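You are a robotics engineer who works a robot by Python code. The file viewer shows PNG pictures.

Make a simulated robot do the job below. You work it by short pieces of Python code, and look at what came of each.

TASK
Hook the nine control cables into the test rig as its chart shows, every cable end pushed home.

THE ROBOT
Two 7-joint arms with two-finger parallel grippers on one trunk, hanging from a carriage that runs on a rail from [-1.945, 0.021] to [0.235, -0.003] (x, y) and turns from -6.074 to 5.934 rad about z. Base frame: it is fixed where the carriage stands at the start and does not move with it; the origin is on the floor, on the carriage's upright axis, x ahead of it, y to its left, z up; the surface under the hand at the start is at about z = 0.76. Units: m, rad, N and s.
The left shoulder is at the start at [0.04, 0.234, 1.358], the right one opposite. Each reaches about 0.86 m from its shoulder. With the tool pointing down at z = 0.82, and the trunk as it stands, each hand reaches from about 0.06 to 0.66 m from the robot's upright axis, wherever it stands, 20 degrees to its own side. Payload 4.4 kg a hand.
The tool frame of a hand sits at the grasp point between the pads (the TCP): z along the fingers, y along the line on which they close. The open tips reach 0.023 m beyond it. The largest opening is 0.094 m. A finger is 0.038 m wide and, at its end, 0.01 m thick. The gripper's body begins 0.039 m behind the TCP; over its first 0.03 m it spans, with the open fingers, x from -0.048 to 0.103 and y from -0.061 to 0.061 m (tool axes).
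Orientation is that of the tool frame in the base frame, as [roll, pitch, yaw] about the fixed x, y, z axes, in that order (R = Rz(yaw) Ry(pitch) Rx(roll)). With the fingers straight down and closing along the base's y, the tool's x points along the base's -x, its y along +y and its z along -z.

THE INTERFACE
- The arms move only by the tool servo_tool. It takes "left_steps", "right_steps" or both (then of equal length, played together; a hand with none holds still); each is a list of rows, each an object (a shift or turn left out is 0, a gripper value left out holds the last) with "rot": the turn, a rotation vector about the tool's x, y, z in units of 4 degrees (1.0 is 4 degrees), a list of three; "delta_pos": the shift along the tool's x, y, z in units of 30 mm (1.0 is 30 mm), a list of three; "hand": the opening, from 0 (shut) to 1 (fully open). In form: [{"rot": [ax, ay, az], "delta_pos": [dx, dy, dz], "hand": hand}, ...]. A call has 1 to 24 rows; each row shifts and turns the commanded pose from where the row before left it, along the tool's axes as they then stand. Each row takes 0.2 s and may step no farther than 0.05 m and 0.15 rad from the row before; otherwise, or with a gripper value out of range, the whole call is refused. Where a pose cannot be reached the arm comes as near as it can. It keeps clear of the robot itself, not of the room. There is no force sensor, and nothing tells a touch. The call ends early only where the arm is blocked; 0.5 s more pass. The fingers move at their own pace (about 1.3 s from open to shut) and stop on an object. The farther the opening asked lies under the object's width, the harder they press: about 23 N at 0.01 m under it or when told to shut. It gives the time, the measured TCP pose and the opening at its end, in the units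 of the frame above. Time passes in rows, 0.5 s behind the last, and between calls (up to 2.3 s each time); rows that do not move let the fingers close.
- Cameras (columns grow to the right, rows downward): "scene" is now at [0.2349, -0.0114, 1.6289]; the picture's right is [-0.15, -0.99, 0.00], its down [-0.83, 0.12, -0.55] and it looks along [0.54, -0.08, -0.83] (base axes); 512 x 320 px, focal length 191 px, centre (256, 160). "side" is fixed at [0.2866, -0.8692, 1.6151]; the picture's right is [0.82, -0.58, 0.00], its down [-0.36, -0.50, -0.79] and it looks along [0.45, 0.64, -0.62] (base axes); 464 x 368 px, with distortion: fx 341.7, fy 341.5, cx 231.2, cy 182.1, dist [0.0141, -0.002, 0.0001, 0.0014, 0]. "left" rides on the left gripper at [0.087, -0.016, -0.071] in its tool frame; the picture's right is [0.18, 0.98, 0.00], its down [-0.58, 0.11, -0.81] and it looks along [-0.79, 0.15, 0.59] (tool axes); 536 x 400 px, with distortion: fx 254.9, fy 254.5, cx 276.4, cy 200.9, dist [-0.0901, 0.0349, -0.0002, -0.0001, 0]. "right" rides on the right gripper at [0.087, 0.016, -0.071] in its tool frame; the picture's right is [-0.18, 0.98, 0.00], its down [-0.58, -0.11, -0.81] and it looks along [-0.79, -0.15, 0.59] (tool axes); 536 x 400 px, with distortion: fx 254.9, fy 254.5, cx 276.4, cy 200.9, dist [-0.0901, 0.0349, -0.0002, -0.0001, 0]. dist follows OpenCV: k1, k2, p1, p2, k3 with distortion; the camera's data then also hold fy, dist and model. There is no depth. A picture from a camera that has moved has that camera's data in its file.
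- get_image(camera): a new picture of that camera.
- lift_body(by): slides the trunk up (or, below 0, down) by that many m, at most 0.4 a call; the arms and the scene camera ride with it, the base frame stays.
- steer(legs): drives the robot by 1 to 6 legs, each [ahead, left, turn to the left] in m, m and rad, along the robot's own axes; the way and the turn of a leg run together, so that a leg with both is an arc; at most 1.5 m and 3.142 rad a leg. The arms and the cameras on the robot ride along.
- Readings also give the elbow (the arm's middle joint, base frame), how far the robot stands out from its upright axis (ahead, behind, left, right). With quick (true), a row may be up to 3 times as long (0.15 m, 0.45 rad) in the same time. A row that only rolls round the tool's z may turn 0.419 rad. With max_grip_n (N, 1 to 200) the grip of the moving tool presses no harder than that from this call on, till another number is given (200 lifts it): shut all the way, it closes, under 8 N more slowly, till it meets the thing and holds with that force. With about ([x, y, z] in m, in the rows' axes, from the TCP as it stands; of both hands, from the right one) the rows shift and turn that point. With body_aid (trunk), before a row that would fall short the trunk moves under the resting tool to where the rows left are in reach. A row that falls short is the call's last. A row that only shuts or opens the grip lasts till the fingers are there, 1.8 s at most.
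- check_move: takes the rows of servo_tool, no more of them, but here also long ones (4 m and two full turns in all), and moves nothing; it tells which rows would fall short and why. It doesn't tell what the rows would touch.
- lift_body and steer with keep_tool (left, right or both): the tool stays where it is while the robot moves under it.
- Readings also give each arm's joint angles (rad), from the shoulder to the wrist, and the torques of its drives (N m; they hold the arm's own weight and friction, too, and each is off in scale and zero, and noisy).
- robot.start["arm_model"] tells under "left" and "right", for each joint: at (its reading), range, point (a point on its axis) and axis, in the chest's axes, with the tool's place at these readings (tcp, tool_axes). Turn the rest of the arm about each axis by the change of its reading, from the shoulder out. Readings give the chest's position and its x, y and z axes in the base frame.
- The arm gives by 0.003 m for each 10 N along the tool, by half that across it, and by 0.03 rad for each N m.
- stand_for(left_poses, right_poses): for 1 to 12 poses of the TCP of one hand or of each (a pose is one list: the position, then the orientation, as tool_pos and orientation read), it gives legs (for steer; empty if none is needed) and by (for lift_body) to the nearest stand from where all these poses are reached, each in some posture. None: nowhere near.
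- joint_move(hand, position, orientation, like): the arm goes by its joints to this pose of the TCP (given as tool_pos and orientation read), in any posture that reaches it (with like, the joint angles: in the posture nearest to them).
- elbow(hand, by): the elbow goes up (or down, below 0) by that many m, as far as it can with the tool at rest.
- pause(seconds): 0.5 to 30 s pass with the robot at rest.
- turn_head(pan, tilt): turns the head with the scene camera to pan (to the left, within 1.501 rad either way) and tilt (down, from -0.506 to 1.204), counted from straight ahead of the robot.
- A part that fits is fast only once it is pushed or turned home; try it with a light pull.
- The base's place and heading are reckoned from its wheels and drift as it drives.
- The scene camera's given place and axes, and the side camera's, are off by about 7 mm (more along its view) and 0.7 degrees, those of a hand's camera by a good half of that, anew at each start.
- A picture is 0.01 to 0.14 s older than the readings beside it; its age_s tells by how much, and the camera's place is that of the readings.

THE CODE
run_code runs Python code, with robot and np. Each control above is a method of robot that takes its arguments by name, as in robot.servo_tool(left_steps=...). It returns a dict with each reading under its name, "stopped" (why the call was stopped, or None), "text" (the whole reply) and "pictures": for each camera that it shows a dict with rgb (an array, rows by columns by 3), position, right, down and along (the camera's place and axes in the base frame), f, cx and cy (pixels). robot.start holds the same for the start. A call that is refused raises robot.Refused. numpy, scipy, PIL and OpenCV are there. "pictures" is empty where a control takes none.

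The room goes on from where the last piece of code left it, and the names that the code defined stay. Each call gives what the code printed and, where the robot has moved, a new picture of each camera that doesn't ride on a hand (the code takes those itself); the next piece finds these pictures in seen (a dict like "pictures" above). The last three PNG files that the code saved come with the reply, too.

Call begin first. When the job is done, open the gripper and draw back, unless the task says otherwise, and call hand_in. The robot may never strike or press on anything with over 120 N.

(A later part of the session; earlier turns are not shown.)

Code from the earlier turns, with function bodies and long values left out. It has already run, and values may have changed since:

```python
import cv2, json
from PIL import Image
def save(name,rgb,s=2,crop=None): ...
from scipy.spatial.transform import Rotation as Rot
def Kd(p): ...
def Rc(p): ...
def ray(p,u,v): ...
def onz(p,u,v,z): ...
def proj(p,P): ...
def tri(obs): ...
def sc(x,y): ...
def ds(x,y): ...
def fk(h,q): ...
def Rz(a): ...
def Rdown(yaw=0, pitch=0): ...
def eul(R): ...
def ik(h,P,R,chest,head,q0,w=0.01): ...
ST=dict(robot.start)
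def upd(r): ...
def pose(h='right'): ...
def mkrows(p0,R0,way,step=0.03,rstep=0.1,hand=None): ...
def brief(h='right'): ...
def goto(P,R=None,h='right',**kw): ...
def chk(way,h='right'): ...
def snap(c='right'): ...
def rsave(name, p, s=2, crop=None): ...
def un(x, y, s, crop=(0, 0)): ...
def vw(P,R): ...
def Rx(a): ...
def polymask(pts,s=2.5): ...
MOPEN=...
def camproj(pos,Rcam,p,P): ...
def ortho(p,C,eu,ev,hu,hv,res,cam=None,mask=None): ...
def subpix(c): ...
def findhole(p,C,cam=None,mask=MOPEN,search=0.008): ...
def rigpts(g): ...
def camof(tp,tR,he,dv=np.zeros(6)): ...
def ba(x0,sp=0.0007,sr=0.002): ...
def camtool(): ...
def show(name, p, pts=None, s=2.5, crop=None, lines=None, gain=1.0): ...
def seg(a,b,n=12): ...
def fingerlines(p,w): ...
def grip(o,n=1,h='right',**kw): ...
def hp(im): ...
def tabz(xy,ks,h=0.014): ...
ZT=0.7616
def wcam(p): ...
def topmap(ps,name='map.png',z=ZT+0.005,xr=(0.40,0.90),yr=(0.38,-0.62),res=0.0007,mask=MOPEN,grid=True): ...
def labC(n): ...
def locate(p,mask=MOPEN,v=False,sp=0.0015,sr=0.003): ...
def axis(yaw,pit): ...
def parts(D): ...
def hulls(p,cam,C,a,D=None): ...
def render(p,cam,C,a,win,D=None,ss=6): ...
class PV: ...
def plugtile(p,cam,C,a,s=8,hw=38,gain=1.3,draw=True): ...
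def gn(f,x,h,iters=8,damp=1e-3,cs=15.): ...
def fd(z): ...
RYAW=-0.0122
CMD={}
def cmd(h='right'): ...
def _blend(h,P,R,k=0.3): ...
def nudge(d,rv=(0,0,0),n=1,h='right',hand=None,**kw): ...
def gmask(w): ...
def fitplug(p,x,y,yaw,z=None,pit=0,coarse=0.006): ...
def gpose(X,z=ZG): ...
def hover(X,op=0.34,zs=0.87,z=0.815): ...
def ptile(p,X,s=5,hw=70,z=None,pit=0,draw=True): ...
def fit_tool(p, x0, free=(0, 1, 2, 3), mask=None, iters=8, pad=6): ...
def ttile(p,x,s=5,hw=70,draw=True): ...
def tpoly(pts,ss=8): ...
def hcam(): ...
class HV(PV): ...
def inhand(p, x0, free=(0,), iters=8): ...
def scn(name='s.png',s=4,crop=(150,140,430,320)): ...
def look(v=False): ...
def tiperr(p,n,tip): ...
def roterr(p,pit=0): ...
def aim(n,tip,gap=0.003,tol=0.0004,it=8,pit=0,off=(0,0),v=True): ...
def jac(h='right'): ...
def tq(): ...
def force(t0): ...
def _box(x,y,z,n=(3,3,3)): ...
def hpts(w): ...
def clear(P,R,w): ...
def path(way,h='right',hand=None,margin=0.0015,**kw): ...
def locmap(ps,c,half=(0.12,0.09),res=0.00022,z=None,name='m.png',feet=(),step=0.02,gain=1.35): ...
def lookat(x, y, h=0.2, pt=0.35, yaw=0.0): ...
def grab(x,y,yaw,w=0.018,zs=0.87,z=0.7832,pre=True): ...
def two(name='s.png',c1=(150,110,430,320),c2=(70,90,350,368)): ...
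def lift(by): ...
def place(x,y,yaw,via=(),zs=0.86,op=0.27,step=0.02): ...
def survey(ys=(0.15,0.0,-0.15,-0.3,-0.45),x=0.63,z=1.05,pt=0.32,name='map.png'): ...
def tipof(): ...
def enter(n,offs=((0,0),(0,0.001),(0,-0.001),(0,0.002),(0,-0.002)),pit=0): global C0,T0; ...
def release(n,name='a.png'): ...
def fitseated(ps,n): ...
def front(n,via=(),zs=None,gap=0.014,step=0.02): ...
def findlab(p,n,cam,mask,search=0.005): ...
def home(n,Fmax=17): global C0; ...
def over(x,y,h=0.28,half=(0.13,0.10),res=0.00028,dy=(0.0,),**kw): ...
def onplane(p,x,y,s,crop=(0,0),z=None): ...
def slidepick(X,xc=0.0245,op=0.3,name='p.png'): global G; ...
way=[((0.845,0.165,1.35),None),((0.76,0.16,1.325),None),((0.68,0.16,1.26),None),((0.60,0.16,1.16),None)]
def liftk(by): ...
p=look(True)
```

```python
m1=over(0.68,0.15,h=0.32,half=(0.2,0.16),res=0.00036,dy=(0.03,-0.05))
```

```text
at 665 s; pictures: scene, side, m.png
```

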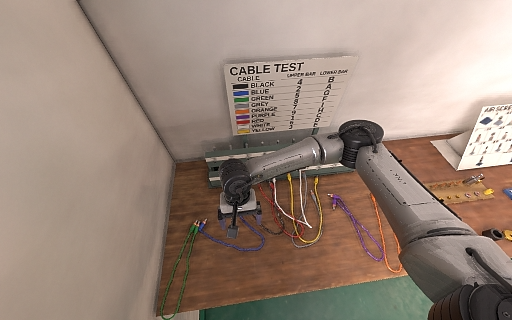

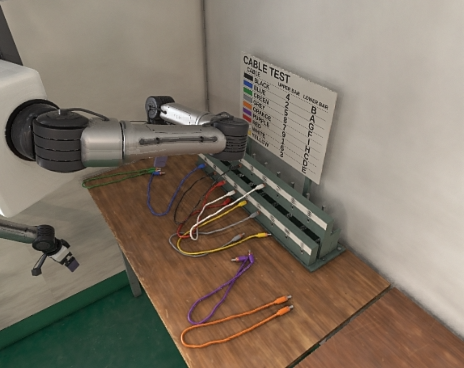

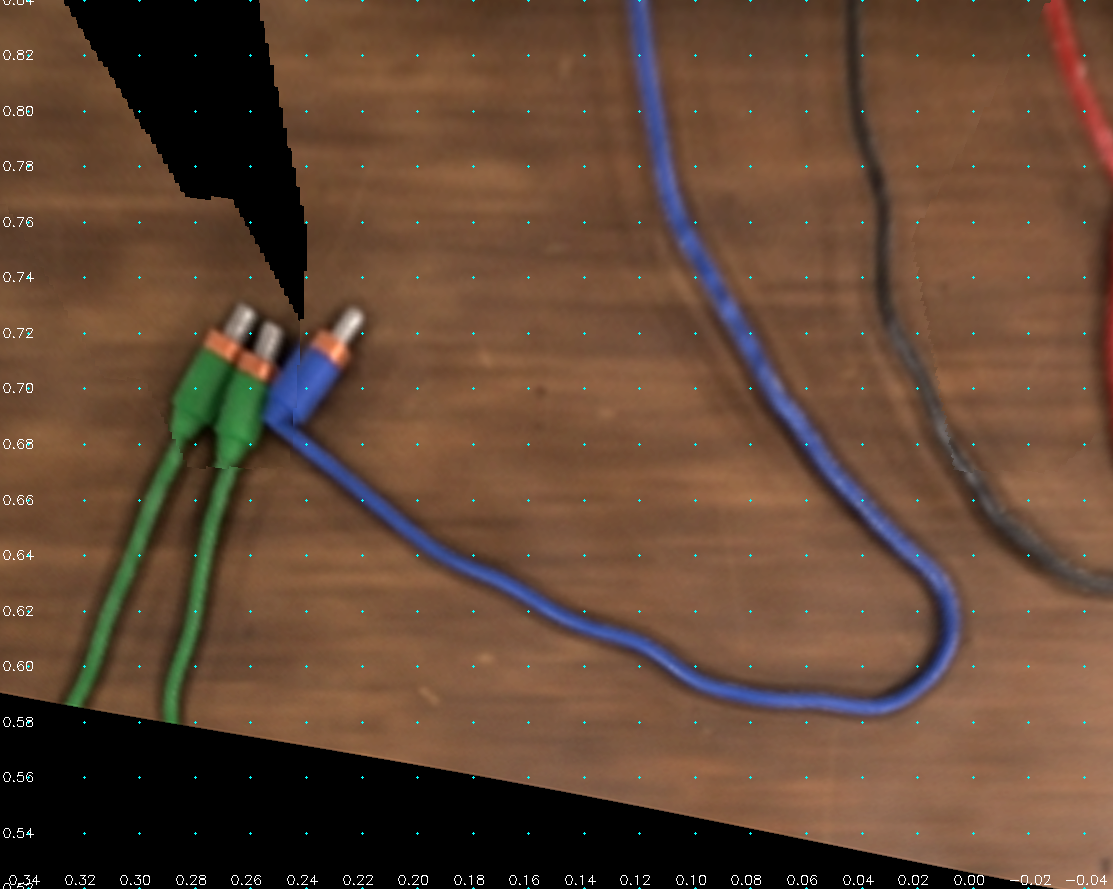

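```python
def trail(x,y,yaw,via=(),zl=0.85):
    a=axis(yaw,0);E=np.array([x,y,0.7835]);P,_=cmd()
    path([((P[0],P[1],0.80),None)]+list(via)+[(E+a*0.056+[0,0,zl-0.7835],Rdown(yaw))],step=0.012,margin=-0.002);upd(robot.pause(seconds=0.5))
    path([(E+a*0.052+[0,0,0.05],None),(E+a*0.006+[0,0,0.0065],None),(E,None)],step=0.006,margin=-0.002)
def loosen(adv=0.02,op=0.25):
    _,R=cmd();a=-R[:,0];grip(0.095,1);nudge(a*adv,n=3);grip(op,2);p=look()
    show('b.png',p,s=4,crop=(190,150,370,320),gain=1.5);return p
p=grab(0.658,0.212,0.92,w=0.022,zs=0.90)
trail(0.665,0.165,0.35,via=[((0.66,0.195,0.85),Rdown(0.7))])
pa=loosen(0.03);two()
```

```text
grip 0.0041 [0.6573 0.2116 0.7836]
at 683 s; pictures: scene, side, b.png, s.png
```

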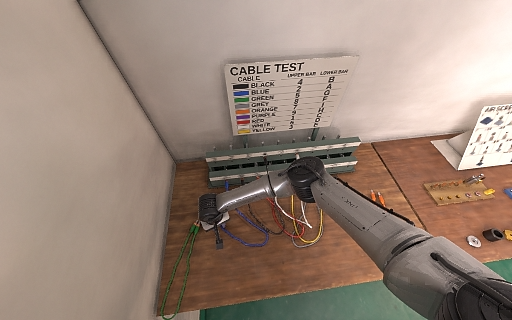

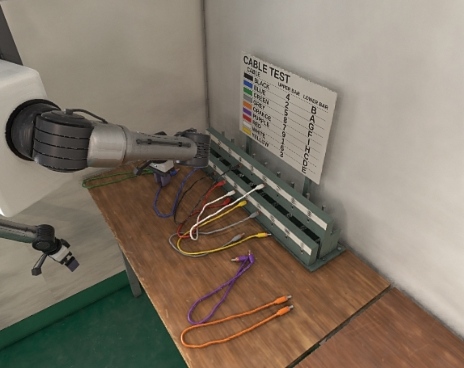

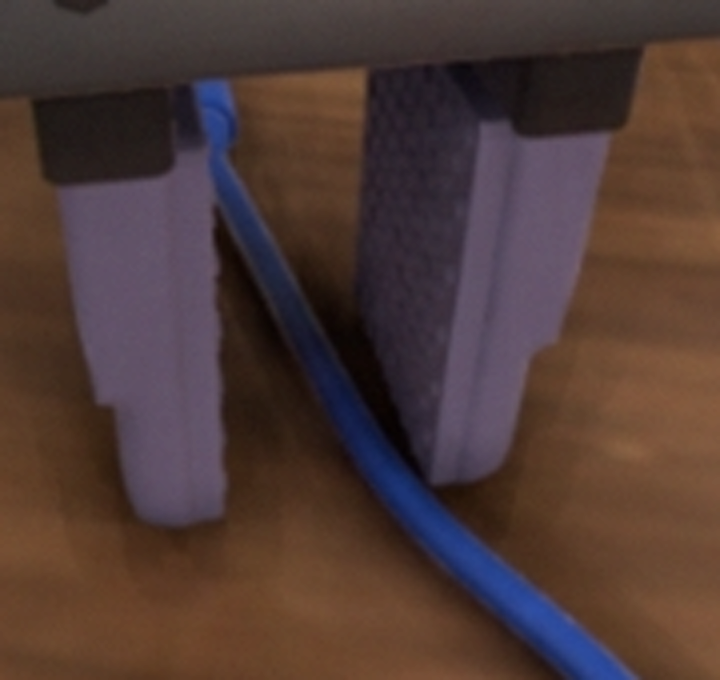

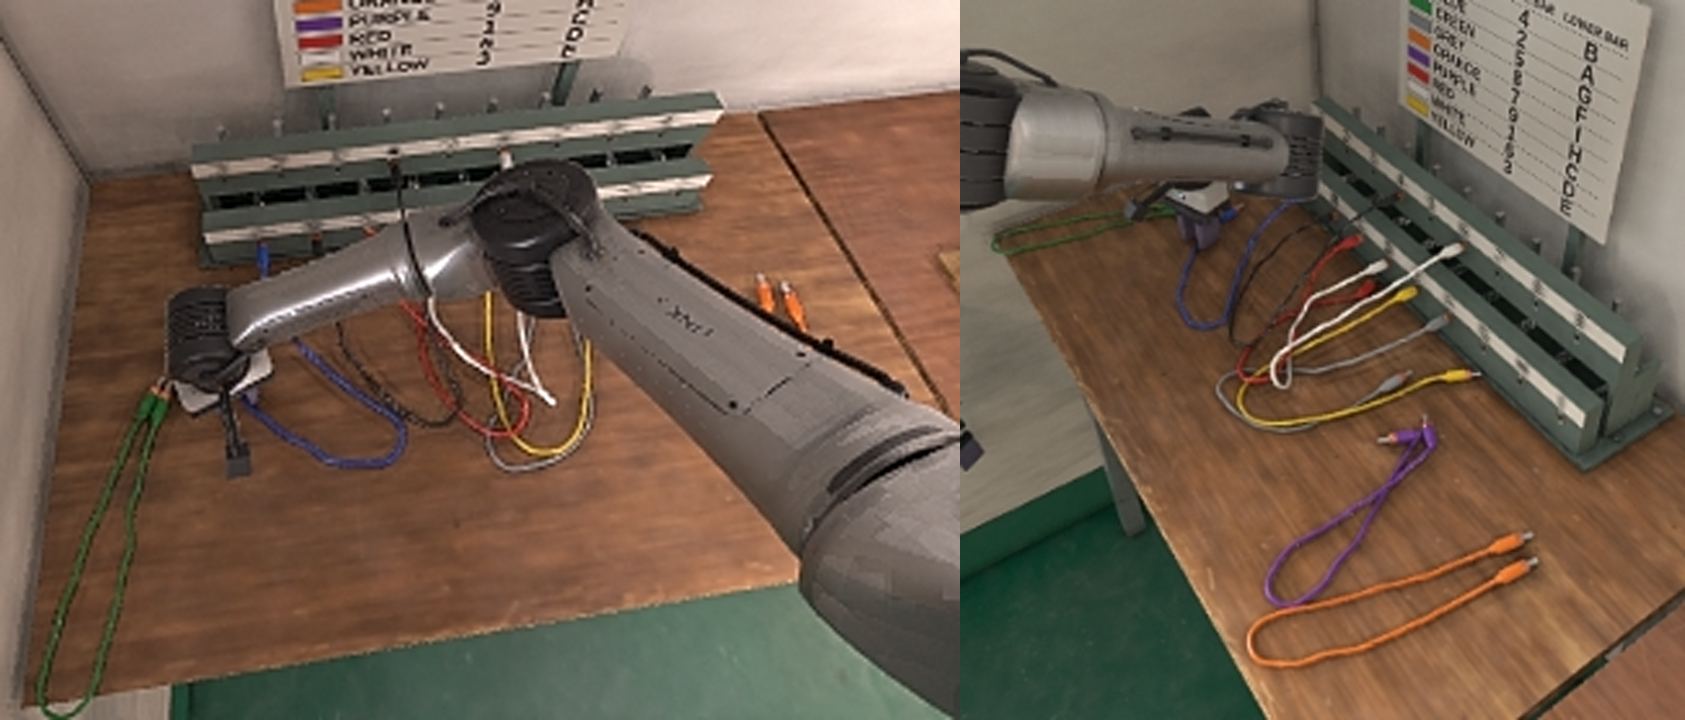

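```python
rl=onplane(pa,210,150,4,(190,150));c2=onplane(pa,300,330,4,(190,150),z=ZT+0.003);yw=np.arctan2(*(rl-c2)[1::-1]);print(rl,c2,yw)
a=axis(yw,0);P=rl-a*0.018;P[2]=0.7842
path([(P,Rdown(yw))],step=0.007,hand=0.30,margin=-0.002)
pa=look();show('b.png',pa,s=4,crop=(190,150,370,320),gain=1.5);
```

```text
[0.743  0.197  0.7681] [0.7054 0.176  0.7646] 0.5081574613115585
at 686 s; pictures: scene, side, b.png
```

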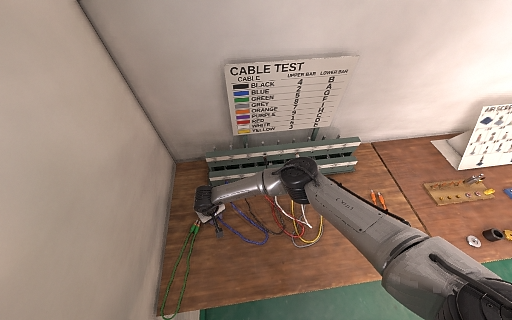

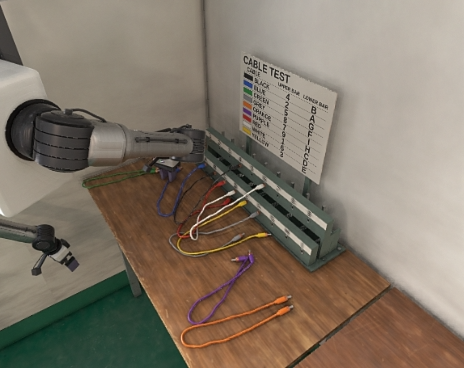

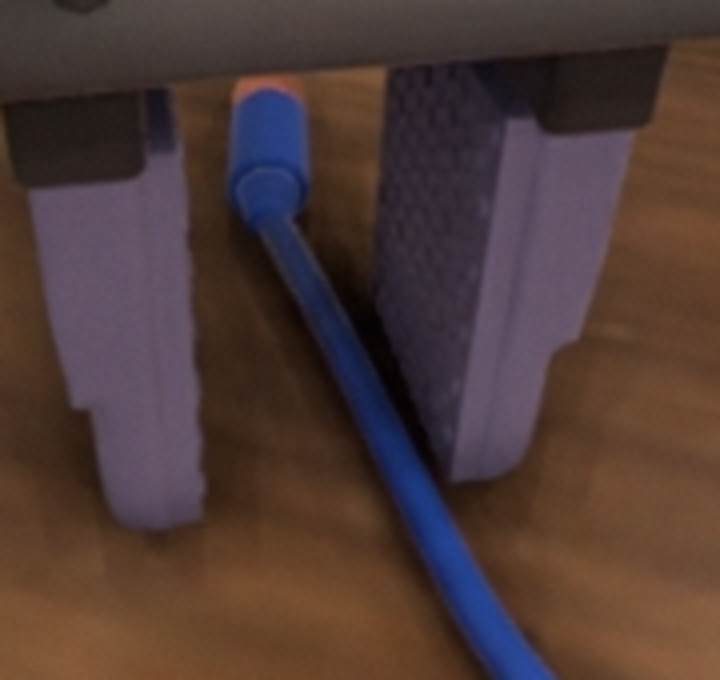

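```python
rl=onplane(pa,268,222,4,(190,150));X,s=fitplug(pa,*(rl+axis(0.3,0)*0.037)[:2],0.3,coarse=0.003);print(rl,X,s)
grip(0.42,1)
G=slidepick(X,op=0.42)
```

```text
[0.7548 0.2027 0.7681] [0.7899 0.2145 0.3589] 4.946007995979629
slide [0.7945 0.2148 0.3218] 5.1
slide [0.7948 0.2151 0.3215] 5.6
open fit [ 25.01   1.34 -15.79  -1.24   0.  ] 5.5 zr -14.73 w 0.0119 held x 25.33 3.9
at 690 s; pictures: scene, side, p.png
```

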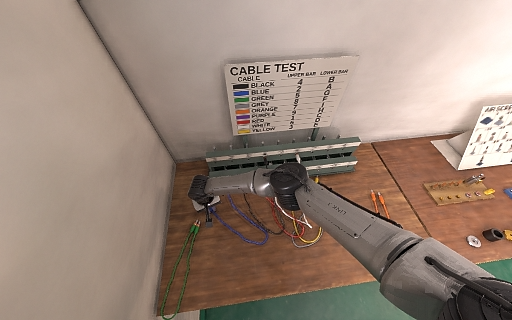

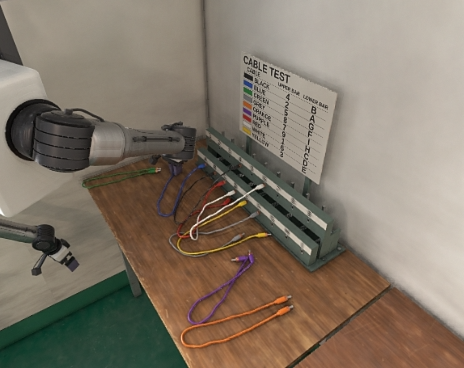

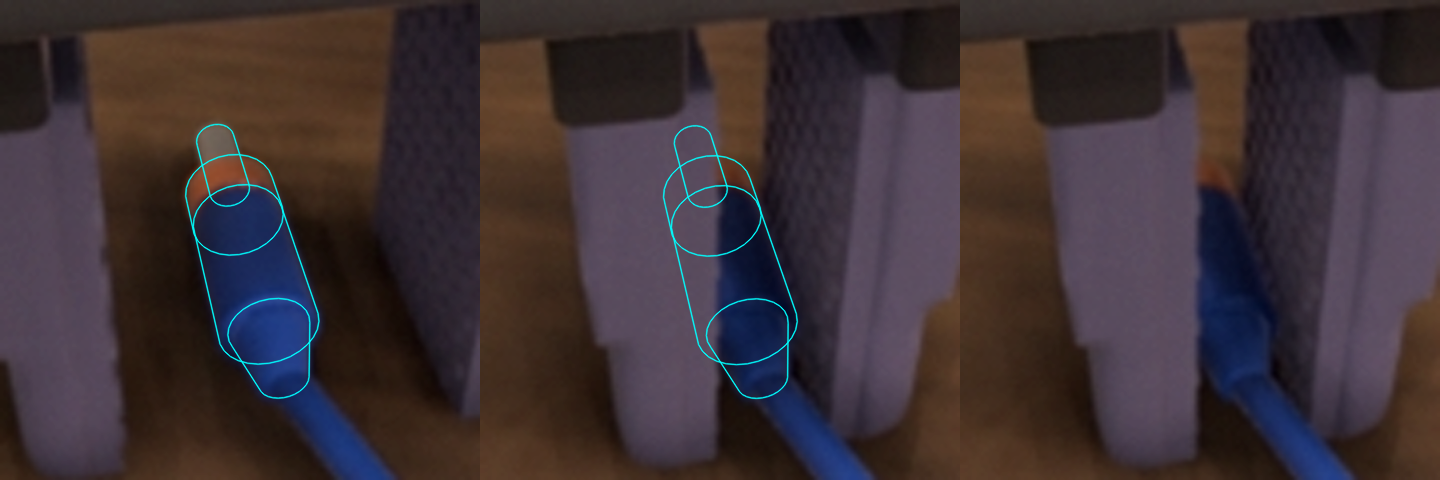

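```python
via=[((0.81,0.17,0.91),Rdown(0.15))]
if front('2',via=via,zs=0.905) and enter('2',offs=((0,0),)) and home('2'): release('2')
```

```text
loc LA LB LC LD 1 L4 L5 5 rms 0.06 dv [-0.1 -0.3 -0.  -1.  -0.8 -1.2] sd [0.12 0.08 0.1 ]
in hand x 25.5 was 25.33 pitch fit -0.005 w 0.0119
aimed True [-2.9   0.27  0.16] 8 [0.1  0.06 0.08]
    1.5 [ 0.54  0.35 -0.2 ] [-0.4 -0.1  0.7]
    4.0 [ 2.92 -0.28 -0.51] [-0.  -0.4  1.4]
    6.5 [ 4.83  0.03 -0.78] [ 2.3  0.9 -0.6]
push 10:8.1/2N 12:9.4/6N 16:10.5/10N 17:13.2/9N 19:14.1/9N 20:14.6/8N 22:15.1/13N 23:15.2/16N 25:15.6/21N end [15.59  0.07 -1.59]
relaxed [15.55  0.08 -1.49] [ 1.   0.8 -0. ]
seated 2 [-0.61  0.    0.  ] [-0.022  0.013] 9.5 [5, 8, 11]
at 710 s; pictures: scene, side, g.png, a.png
```

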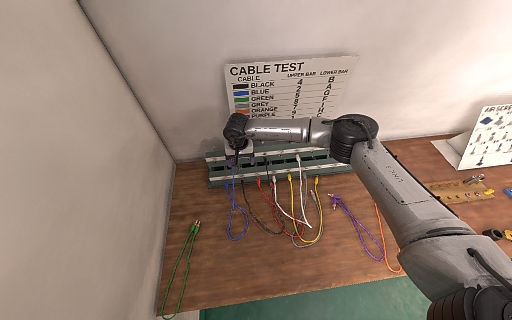

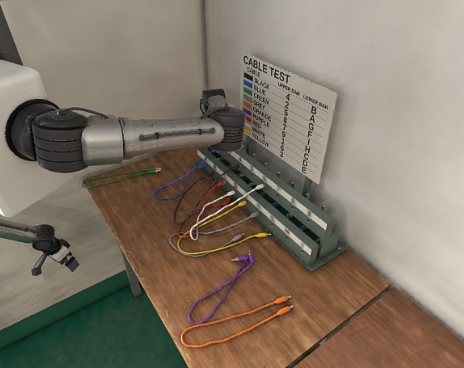

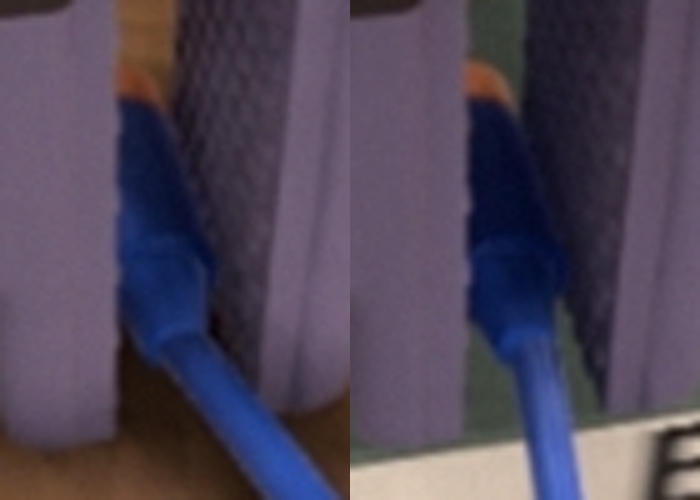

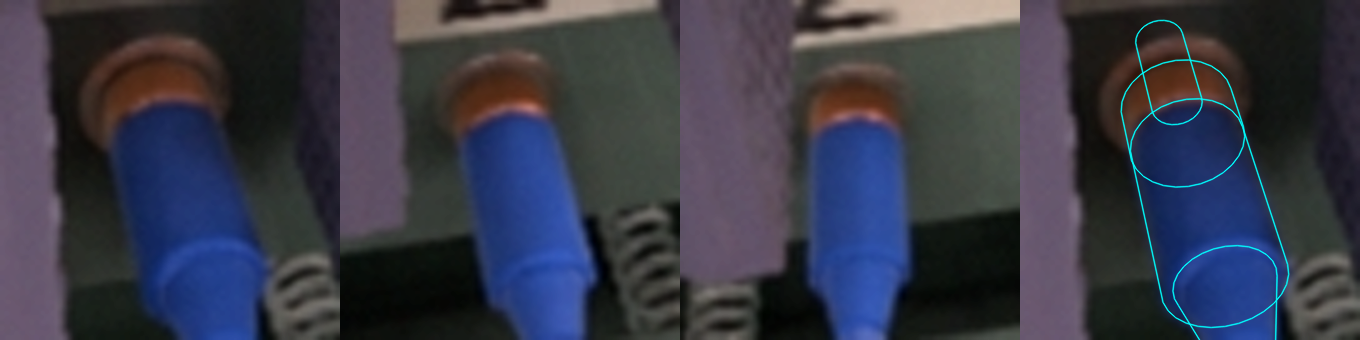

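```python
goto((0.80,0.05,1.02),None)
m1=over(0.69,-0.10,h=0.33,half=(0.2,0.17),res=0.00033,dy=(0,0.07,-0.07))
show('b.png',m1,s=2.5,gain=1.2);
```

```text
at 715 s; pictures: scene, side, m.png, b.png
```

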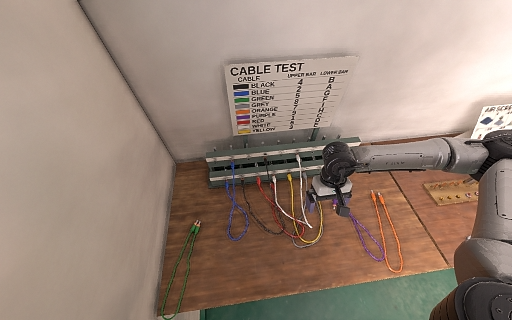

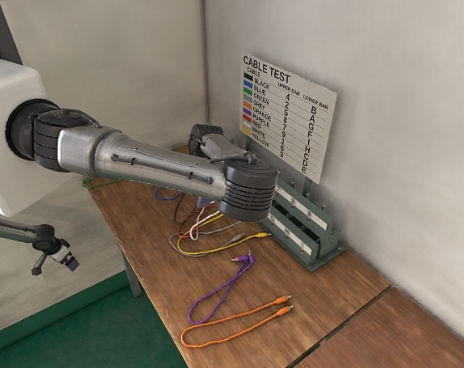

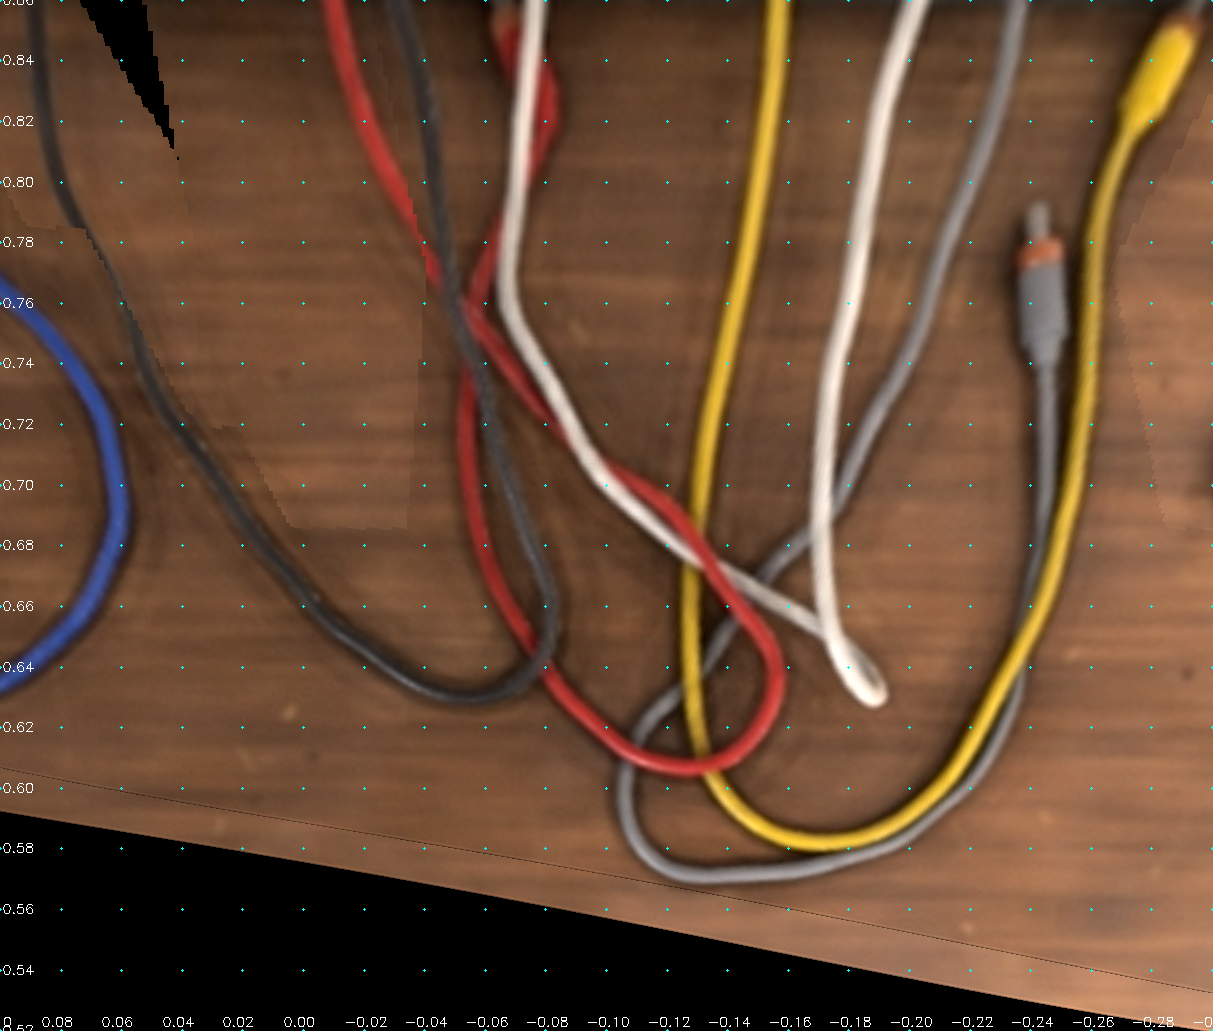

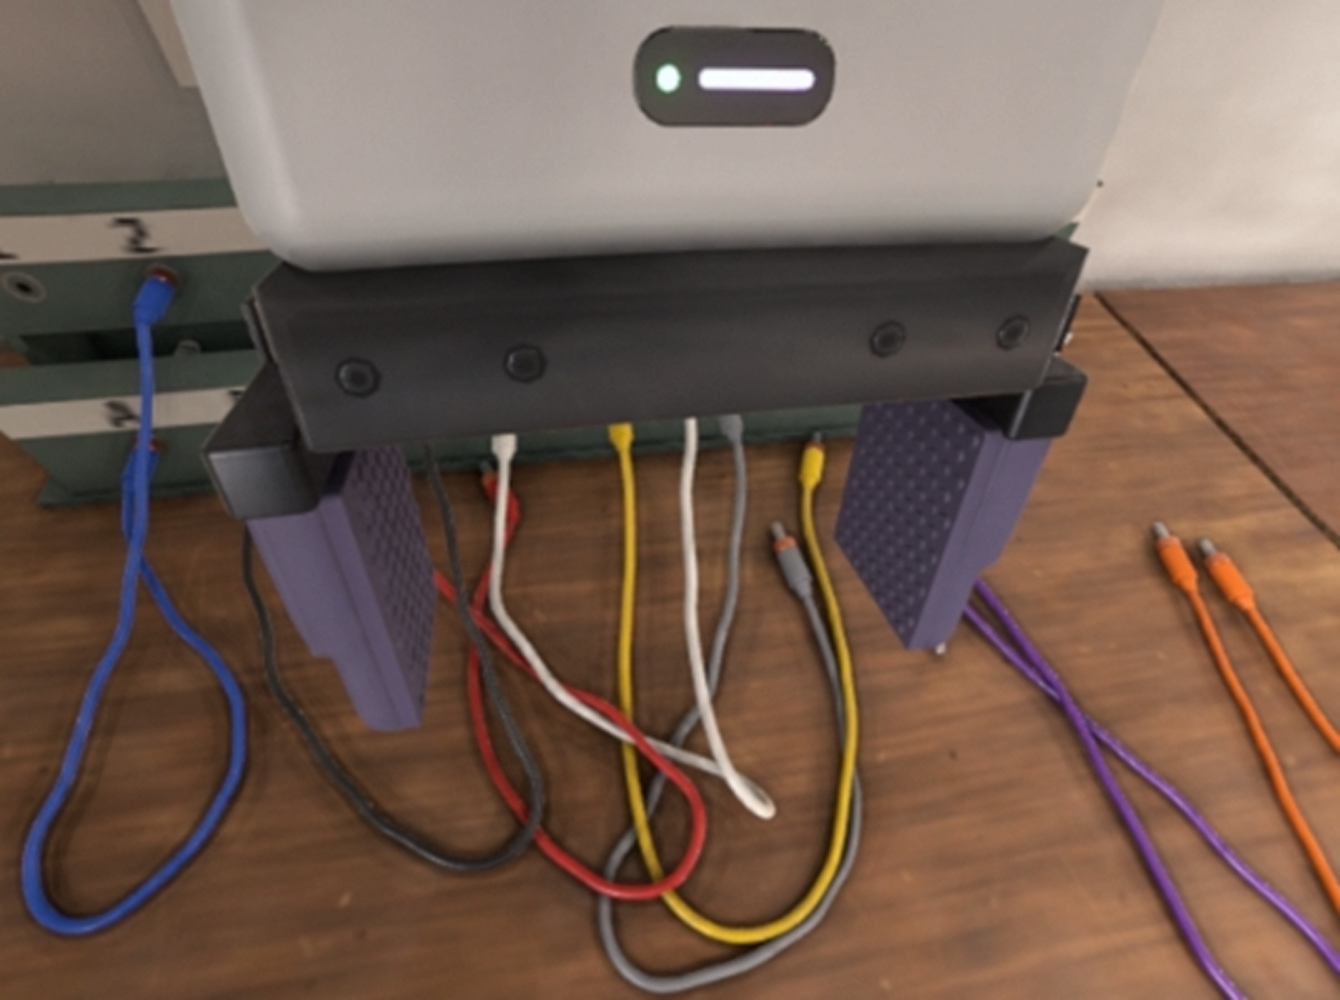

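```python
def cmask(rgb,col):
    h=cv2.cvtColor(cv2.GaussianBlur(rgb,(0,0),0.6),cv2.COLOR_RGB2HSV).astype(float);H,S,V=h[...,0]*2,h[...,1]/255,h[...,2]/255
    return {'red':((H<9)|(H>345))&(S>0.58),'yellow':(H>36)&(H<60)&(S>0.6),'white':(S<0.22)&(V>0.68),'black':(S<0.25)&(V<0.33),'grey':(S<0.16)&(V>0.33)&(V<0.68),
      'purple':(H>262)&(H<310)&(S>0.4),'blue':(H>205)&(H<250)&(S>0.4),'green':(H>80)&(H<150)&(S>0.4),'orange':(H>14)&(H<32)&(S>0.68)&(V>0.75)}[col]
def hull3d(ms,col,xr,yr,zr=(ZT,0.86),res=0.0015):
    g=np.stack(np.meshgrid(np.arange(*xr,res),np.arange(*yr,res),np.arange(*zr,res),indexing='ij'),-1).reshape(-1,3)
    yes=np.zeros(len(g));no=np.zeros(len(g))
    for p in ms:
        uv=np.round(camproj(*wcam(p),p,g)).astype(int);ok=(uv[:,0]>=0)&(uv[:,0]<536)&(uv[:,1]>=0)&(uv[:,1]<400);uv[~ok]=0
        ok&=MOPEN[uv[:,1],uv[:,0]]==0;m=cmask(p['rgb'],col)[uv[:,1],uv[:,0]];yes+=ok&m;no+=ok&~m
    return g[(yes>=3)&(no<=(yes>=4))]
def multi(x,y,h=0.26,offs=((0,0),(0,0.08),(0,-0.08),(-0.08,0),(0.05,0.0))):
    ms=[];p0,_=cmd()
    if p0[2]<0.93: goto((p0[0],p0[1],0.95))
    for dx,dy in offs:
        camp=np.array([x-0.06+dx,y+dy,ZT+h]);pt=np.clip(np.arctan2(h,x-camp[0])-np.radians(60),0.0,0.55)
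        R=Rdown(0,pt);goto(camp-R@camtool()[0],R,hand=1.0,step=0.04);ms.append(look())
    return ms
def plot3d(ms,cols,xr,yr,name='h.png',res=0.0003,feet=()):
    W=int((yr[1]-yr[0])/res);H=int((xr[1]-xr[0])/res);im=np.full((H,W,3),70,np.uint8);T=lambda x,y:(int((yr[1]-y)/res),int((xr[1]-x)/res))
    C=dict(red=(230,40,40),yellow=(230,200,0),white=(255,255,255),black=(0,0,0),grey=(150,150,150),purple=(160,60,200),blue=(50,90,240),green=(40,170,60),orange=(255,130,30))
    V={c:hull3d(ms,c,xr,yr) for c in cols}
    for z,c,x,y in sorted((q[2],c,q[0],q[1]) for c in cols for q in V[c]): cv2.circle(im,T(x,y),3,C[c],-1)
    for c in cols:
        done=[]
        for q in V[c]:
            if all(np.hypot(*(q-d)[:2])>0.022 for d in done):
                nb=V[c][np.hypot(*(V[c]-q)[:,:2].T)<0.004];done.append(q)
                if len(nb)>8: u,v=T(*nb.mean(0)[:2]);cv2.putText(im,f"{(np.median(nb[:,2])-ZT)*1e3:.0f}",(u+9,v),0,0.5,C[c] if c!='black' else (0,0,0),2)
    for x in np.arange(np.ceil(xr[0]/.02),xr[1]/.02)*.02:
        cv2.putText(im,f"{x:.2f}",(2,T(x,0)[1]+4),0,0.4,(0,255,255),1)
        for y in np.arange(np.ceil(yr[0]/.02),yr[1]/.02)*.02: cv2.circle(im,T(x,y),1,(0,255,255),-1);cv2.putText(im,f"{y:.2f}",(T(0,y)[0]-16,H-4),0,0.4,(0,255,255),1)
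    Image.fromarray(im).save(name);return V
ms=multi(0.66,-0.10,offs=((0,-0.08),(0,0),(0,0.08),(-0.06,0.02),(0.04,0.0)))
V=plot3d(ms,['red','yellow','grey','black','white'],(0.56,0.78),(-0.22,0.02))
```

```text
at 720 s; pictures: scene, side, h.png
```

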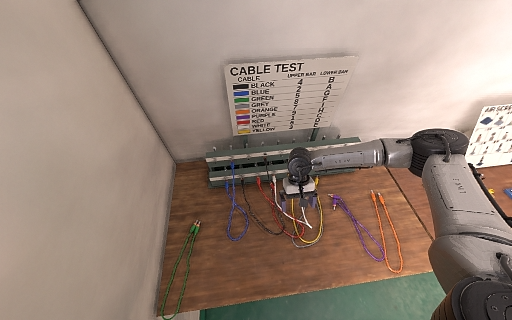

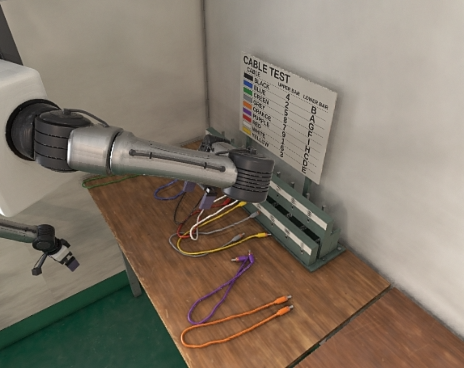

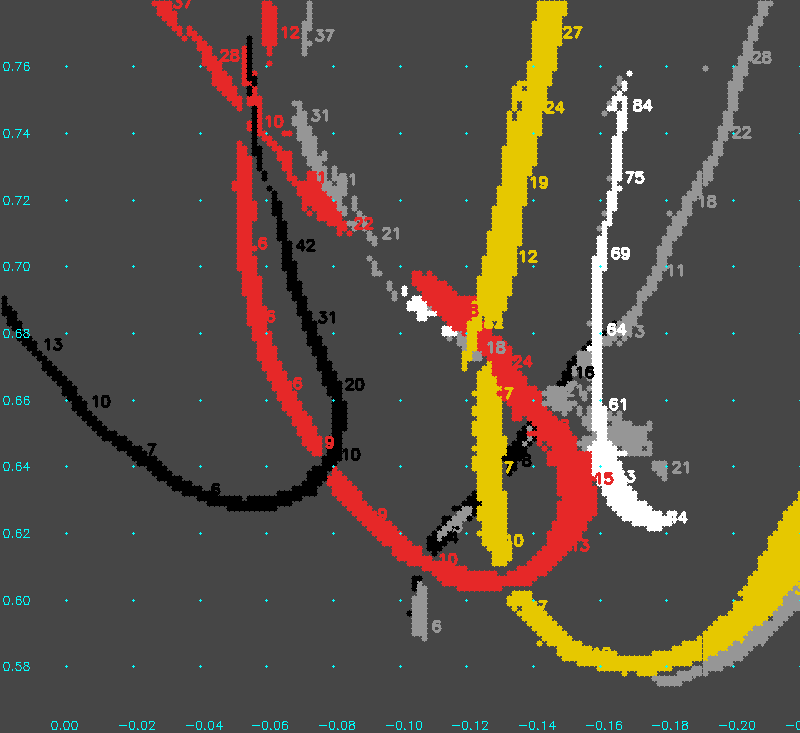

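```python
grip(0.0,2)
path([((0.66,-0.103,0.92),Rdown(0.2)),((0.66,-0.103,0.83),None)],step=0.025)
path([((0.66,-0.103,0.7945),None)],step=0.008);T0=tq()
path([((0.668,-0.075,0.7945),Rdown(0.25)),((0.674,-0.058,0.7945),Rdown(0.28))],step=0.006)
grip(0.21,2);pa=look();print(force(T0).round(1));show('b.png',pa,s=2.5,gain=1.3);
```

```text
[-0.7 -0.1  1.4]
at 729 s; pictures: scene, side, b.png
```

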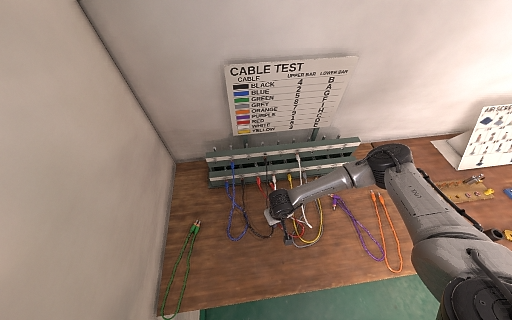

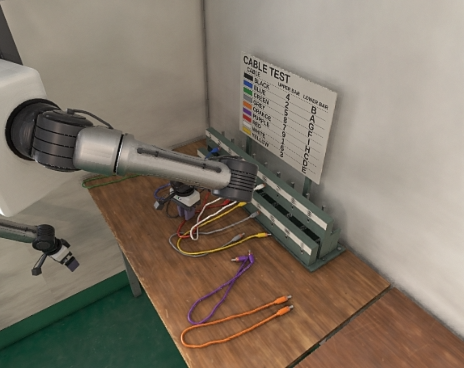

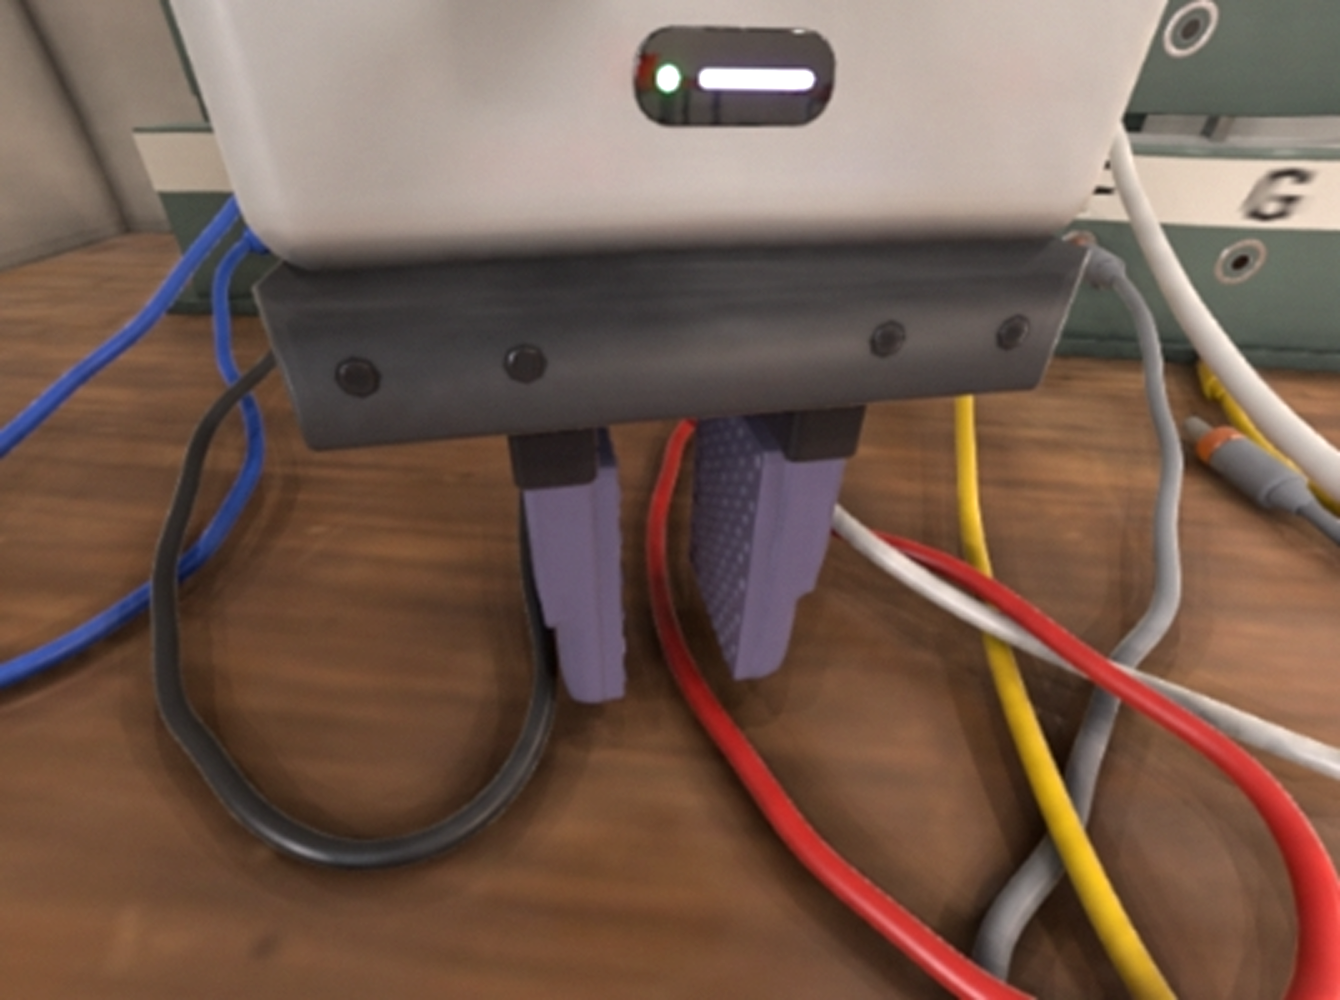

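```python
def careful(way,step=0.01,seg=0.035,Fmax=6,margin=0.0015):
    # follows the way in short pieces, comparing joint torques with a gravity fit
    out=[]
    for P,R in way:
        p0,R0=cmd();R=R0 if R is None else R;P=np.array(P,float);rv=Rot.from_matrix(R0.T@R).as_rotvec()
        n=max(1,int(np.ceil(np.linalg.norm(P-p0)/seg)),int(np.ceil(np.linalg.norm(rv)/0.35)))
        for k in range(1,n+1):
            path([(p0+(P-p0)*k/n,R0@Rot.from_rotvec(rv*k/n).as_matrix())],step=step,margin=margin)
            F=load();out.append(F)
            if np.linalg.norm(F[:2])>Fmax:
                upd(robot.pause(seconds=0.5));F=load()
                if np.linalg.norm(F[:2])>Fmax: print('LOAD',F,pose()[0],np.round(out,1).tolist());raise Exception('load')
    print('loads',[round(float(np.linalg.norm(f[:2])),1) for f in out])
def load():
    # sideways force at the fingers from the wrist torques (hand upright: no gravity there)
    J=jac()[:2,4:6];return np.linalg.lstsq(J.T,tq()[4:6]-np.array([-0.1,0.04]),rcond=None)[0]
print(load())
path([((0.674,-0.059,0.7832),None)],step=0.005,margin=-0.002);print(grip(0,2))
careful([((0.64,-0.065,0.792),None),((0.56,-0.06,0.80),Rdown(0.1))],margin=-0.002)
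pa=look();show('b.png',pa,s=2,gain=1.3);two()
```

```text
[-0.255  -0.2083]
0.0041
loads [1.1, 0.9, 0.7, 0.9, 1.1]
at 736 s; pictures: scene, side, b.png, s.png
```

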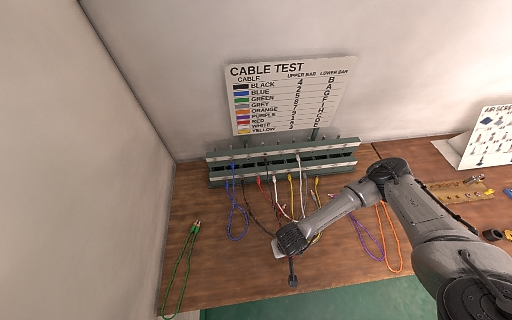

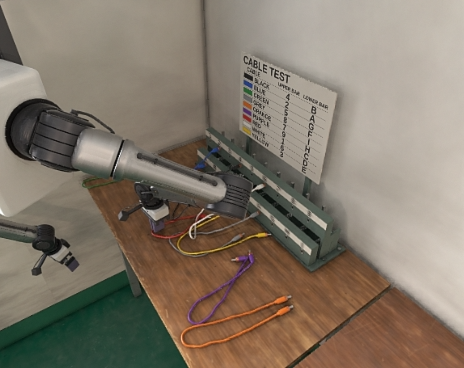

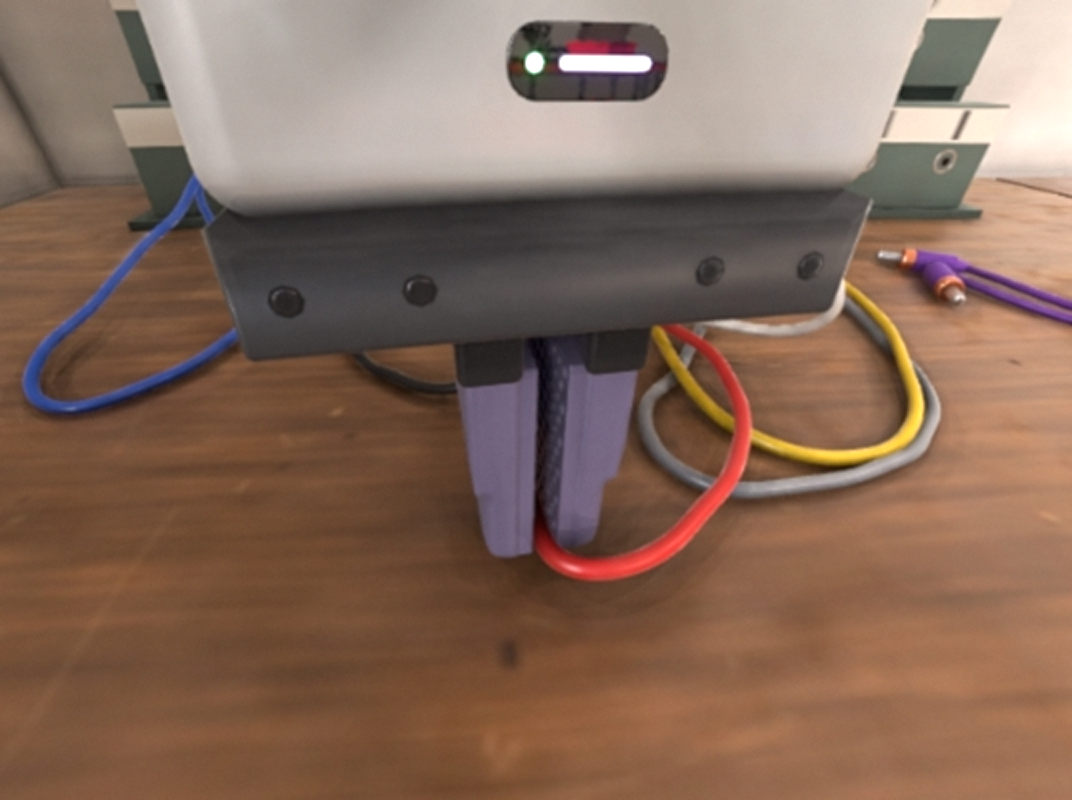

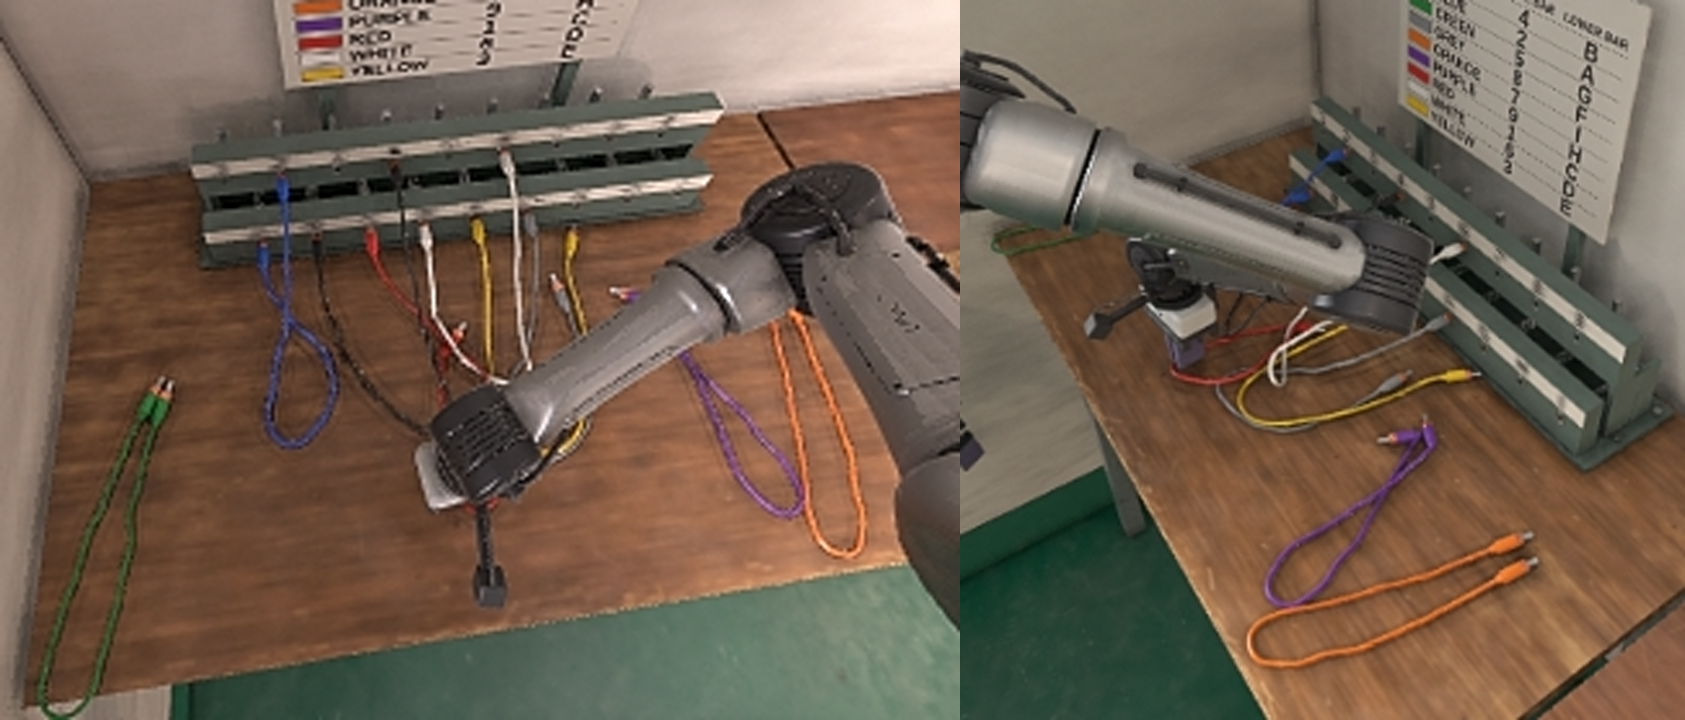

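```python
careful([((0.54,-0.055,0.85),Rdown(0.35)),((0.55,-0.035,0.92),Rdown(0.7))],Fmax=4)
pa=look();show('b.png',pa,s=2,gain=1.3);two()
```

```text
loads [0.7, 1.0, 0.5, 0.2, 0.6]
at 742 s; pictures: scene, side, b.png, s.png
```

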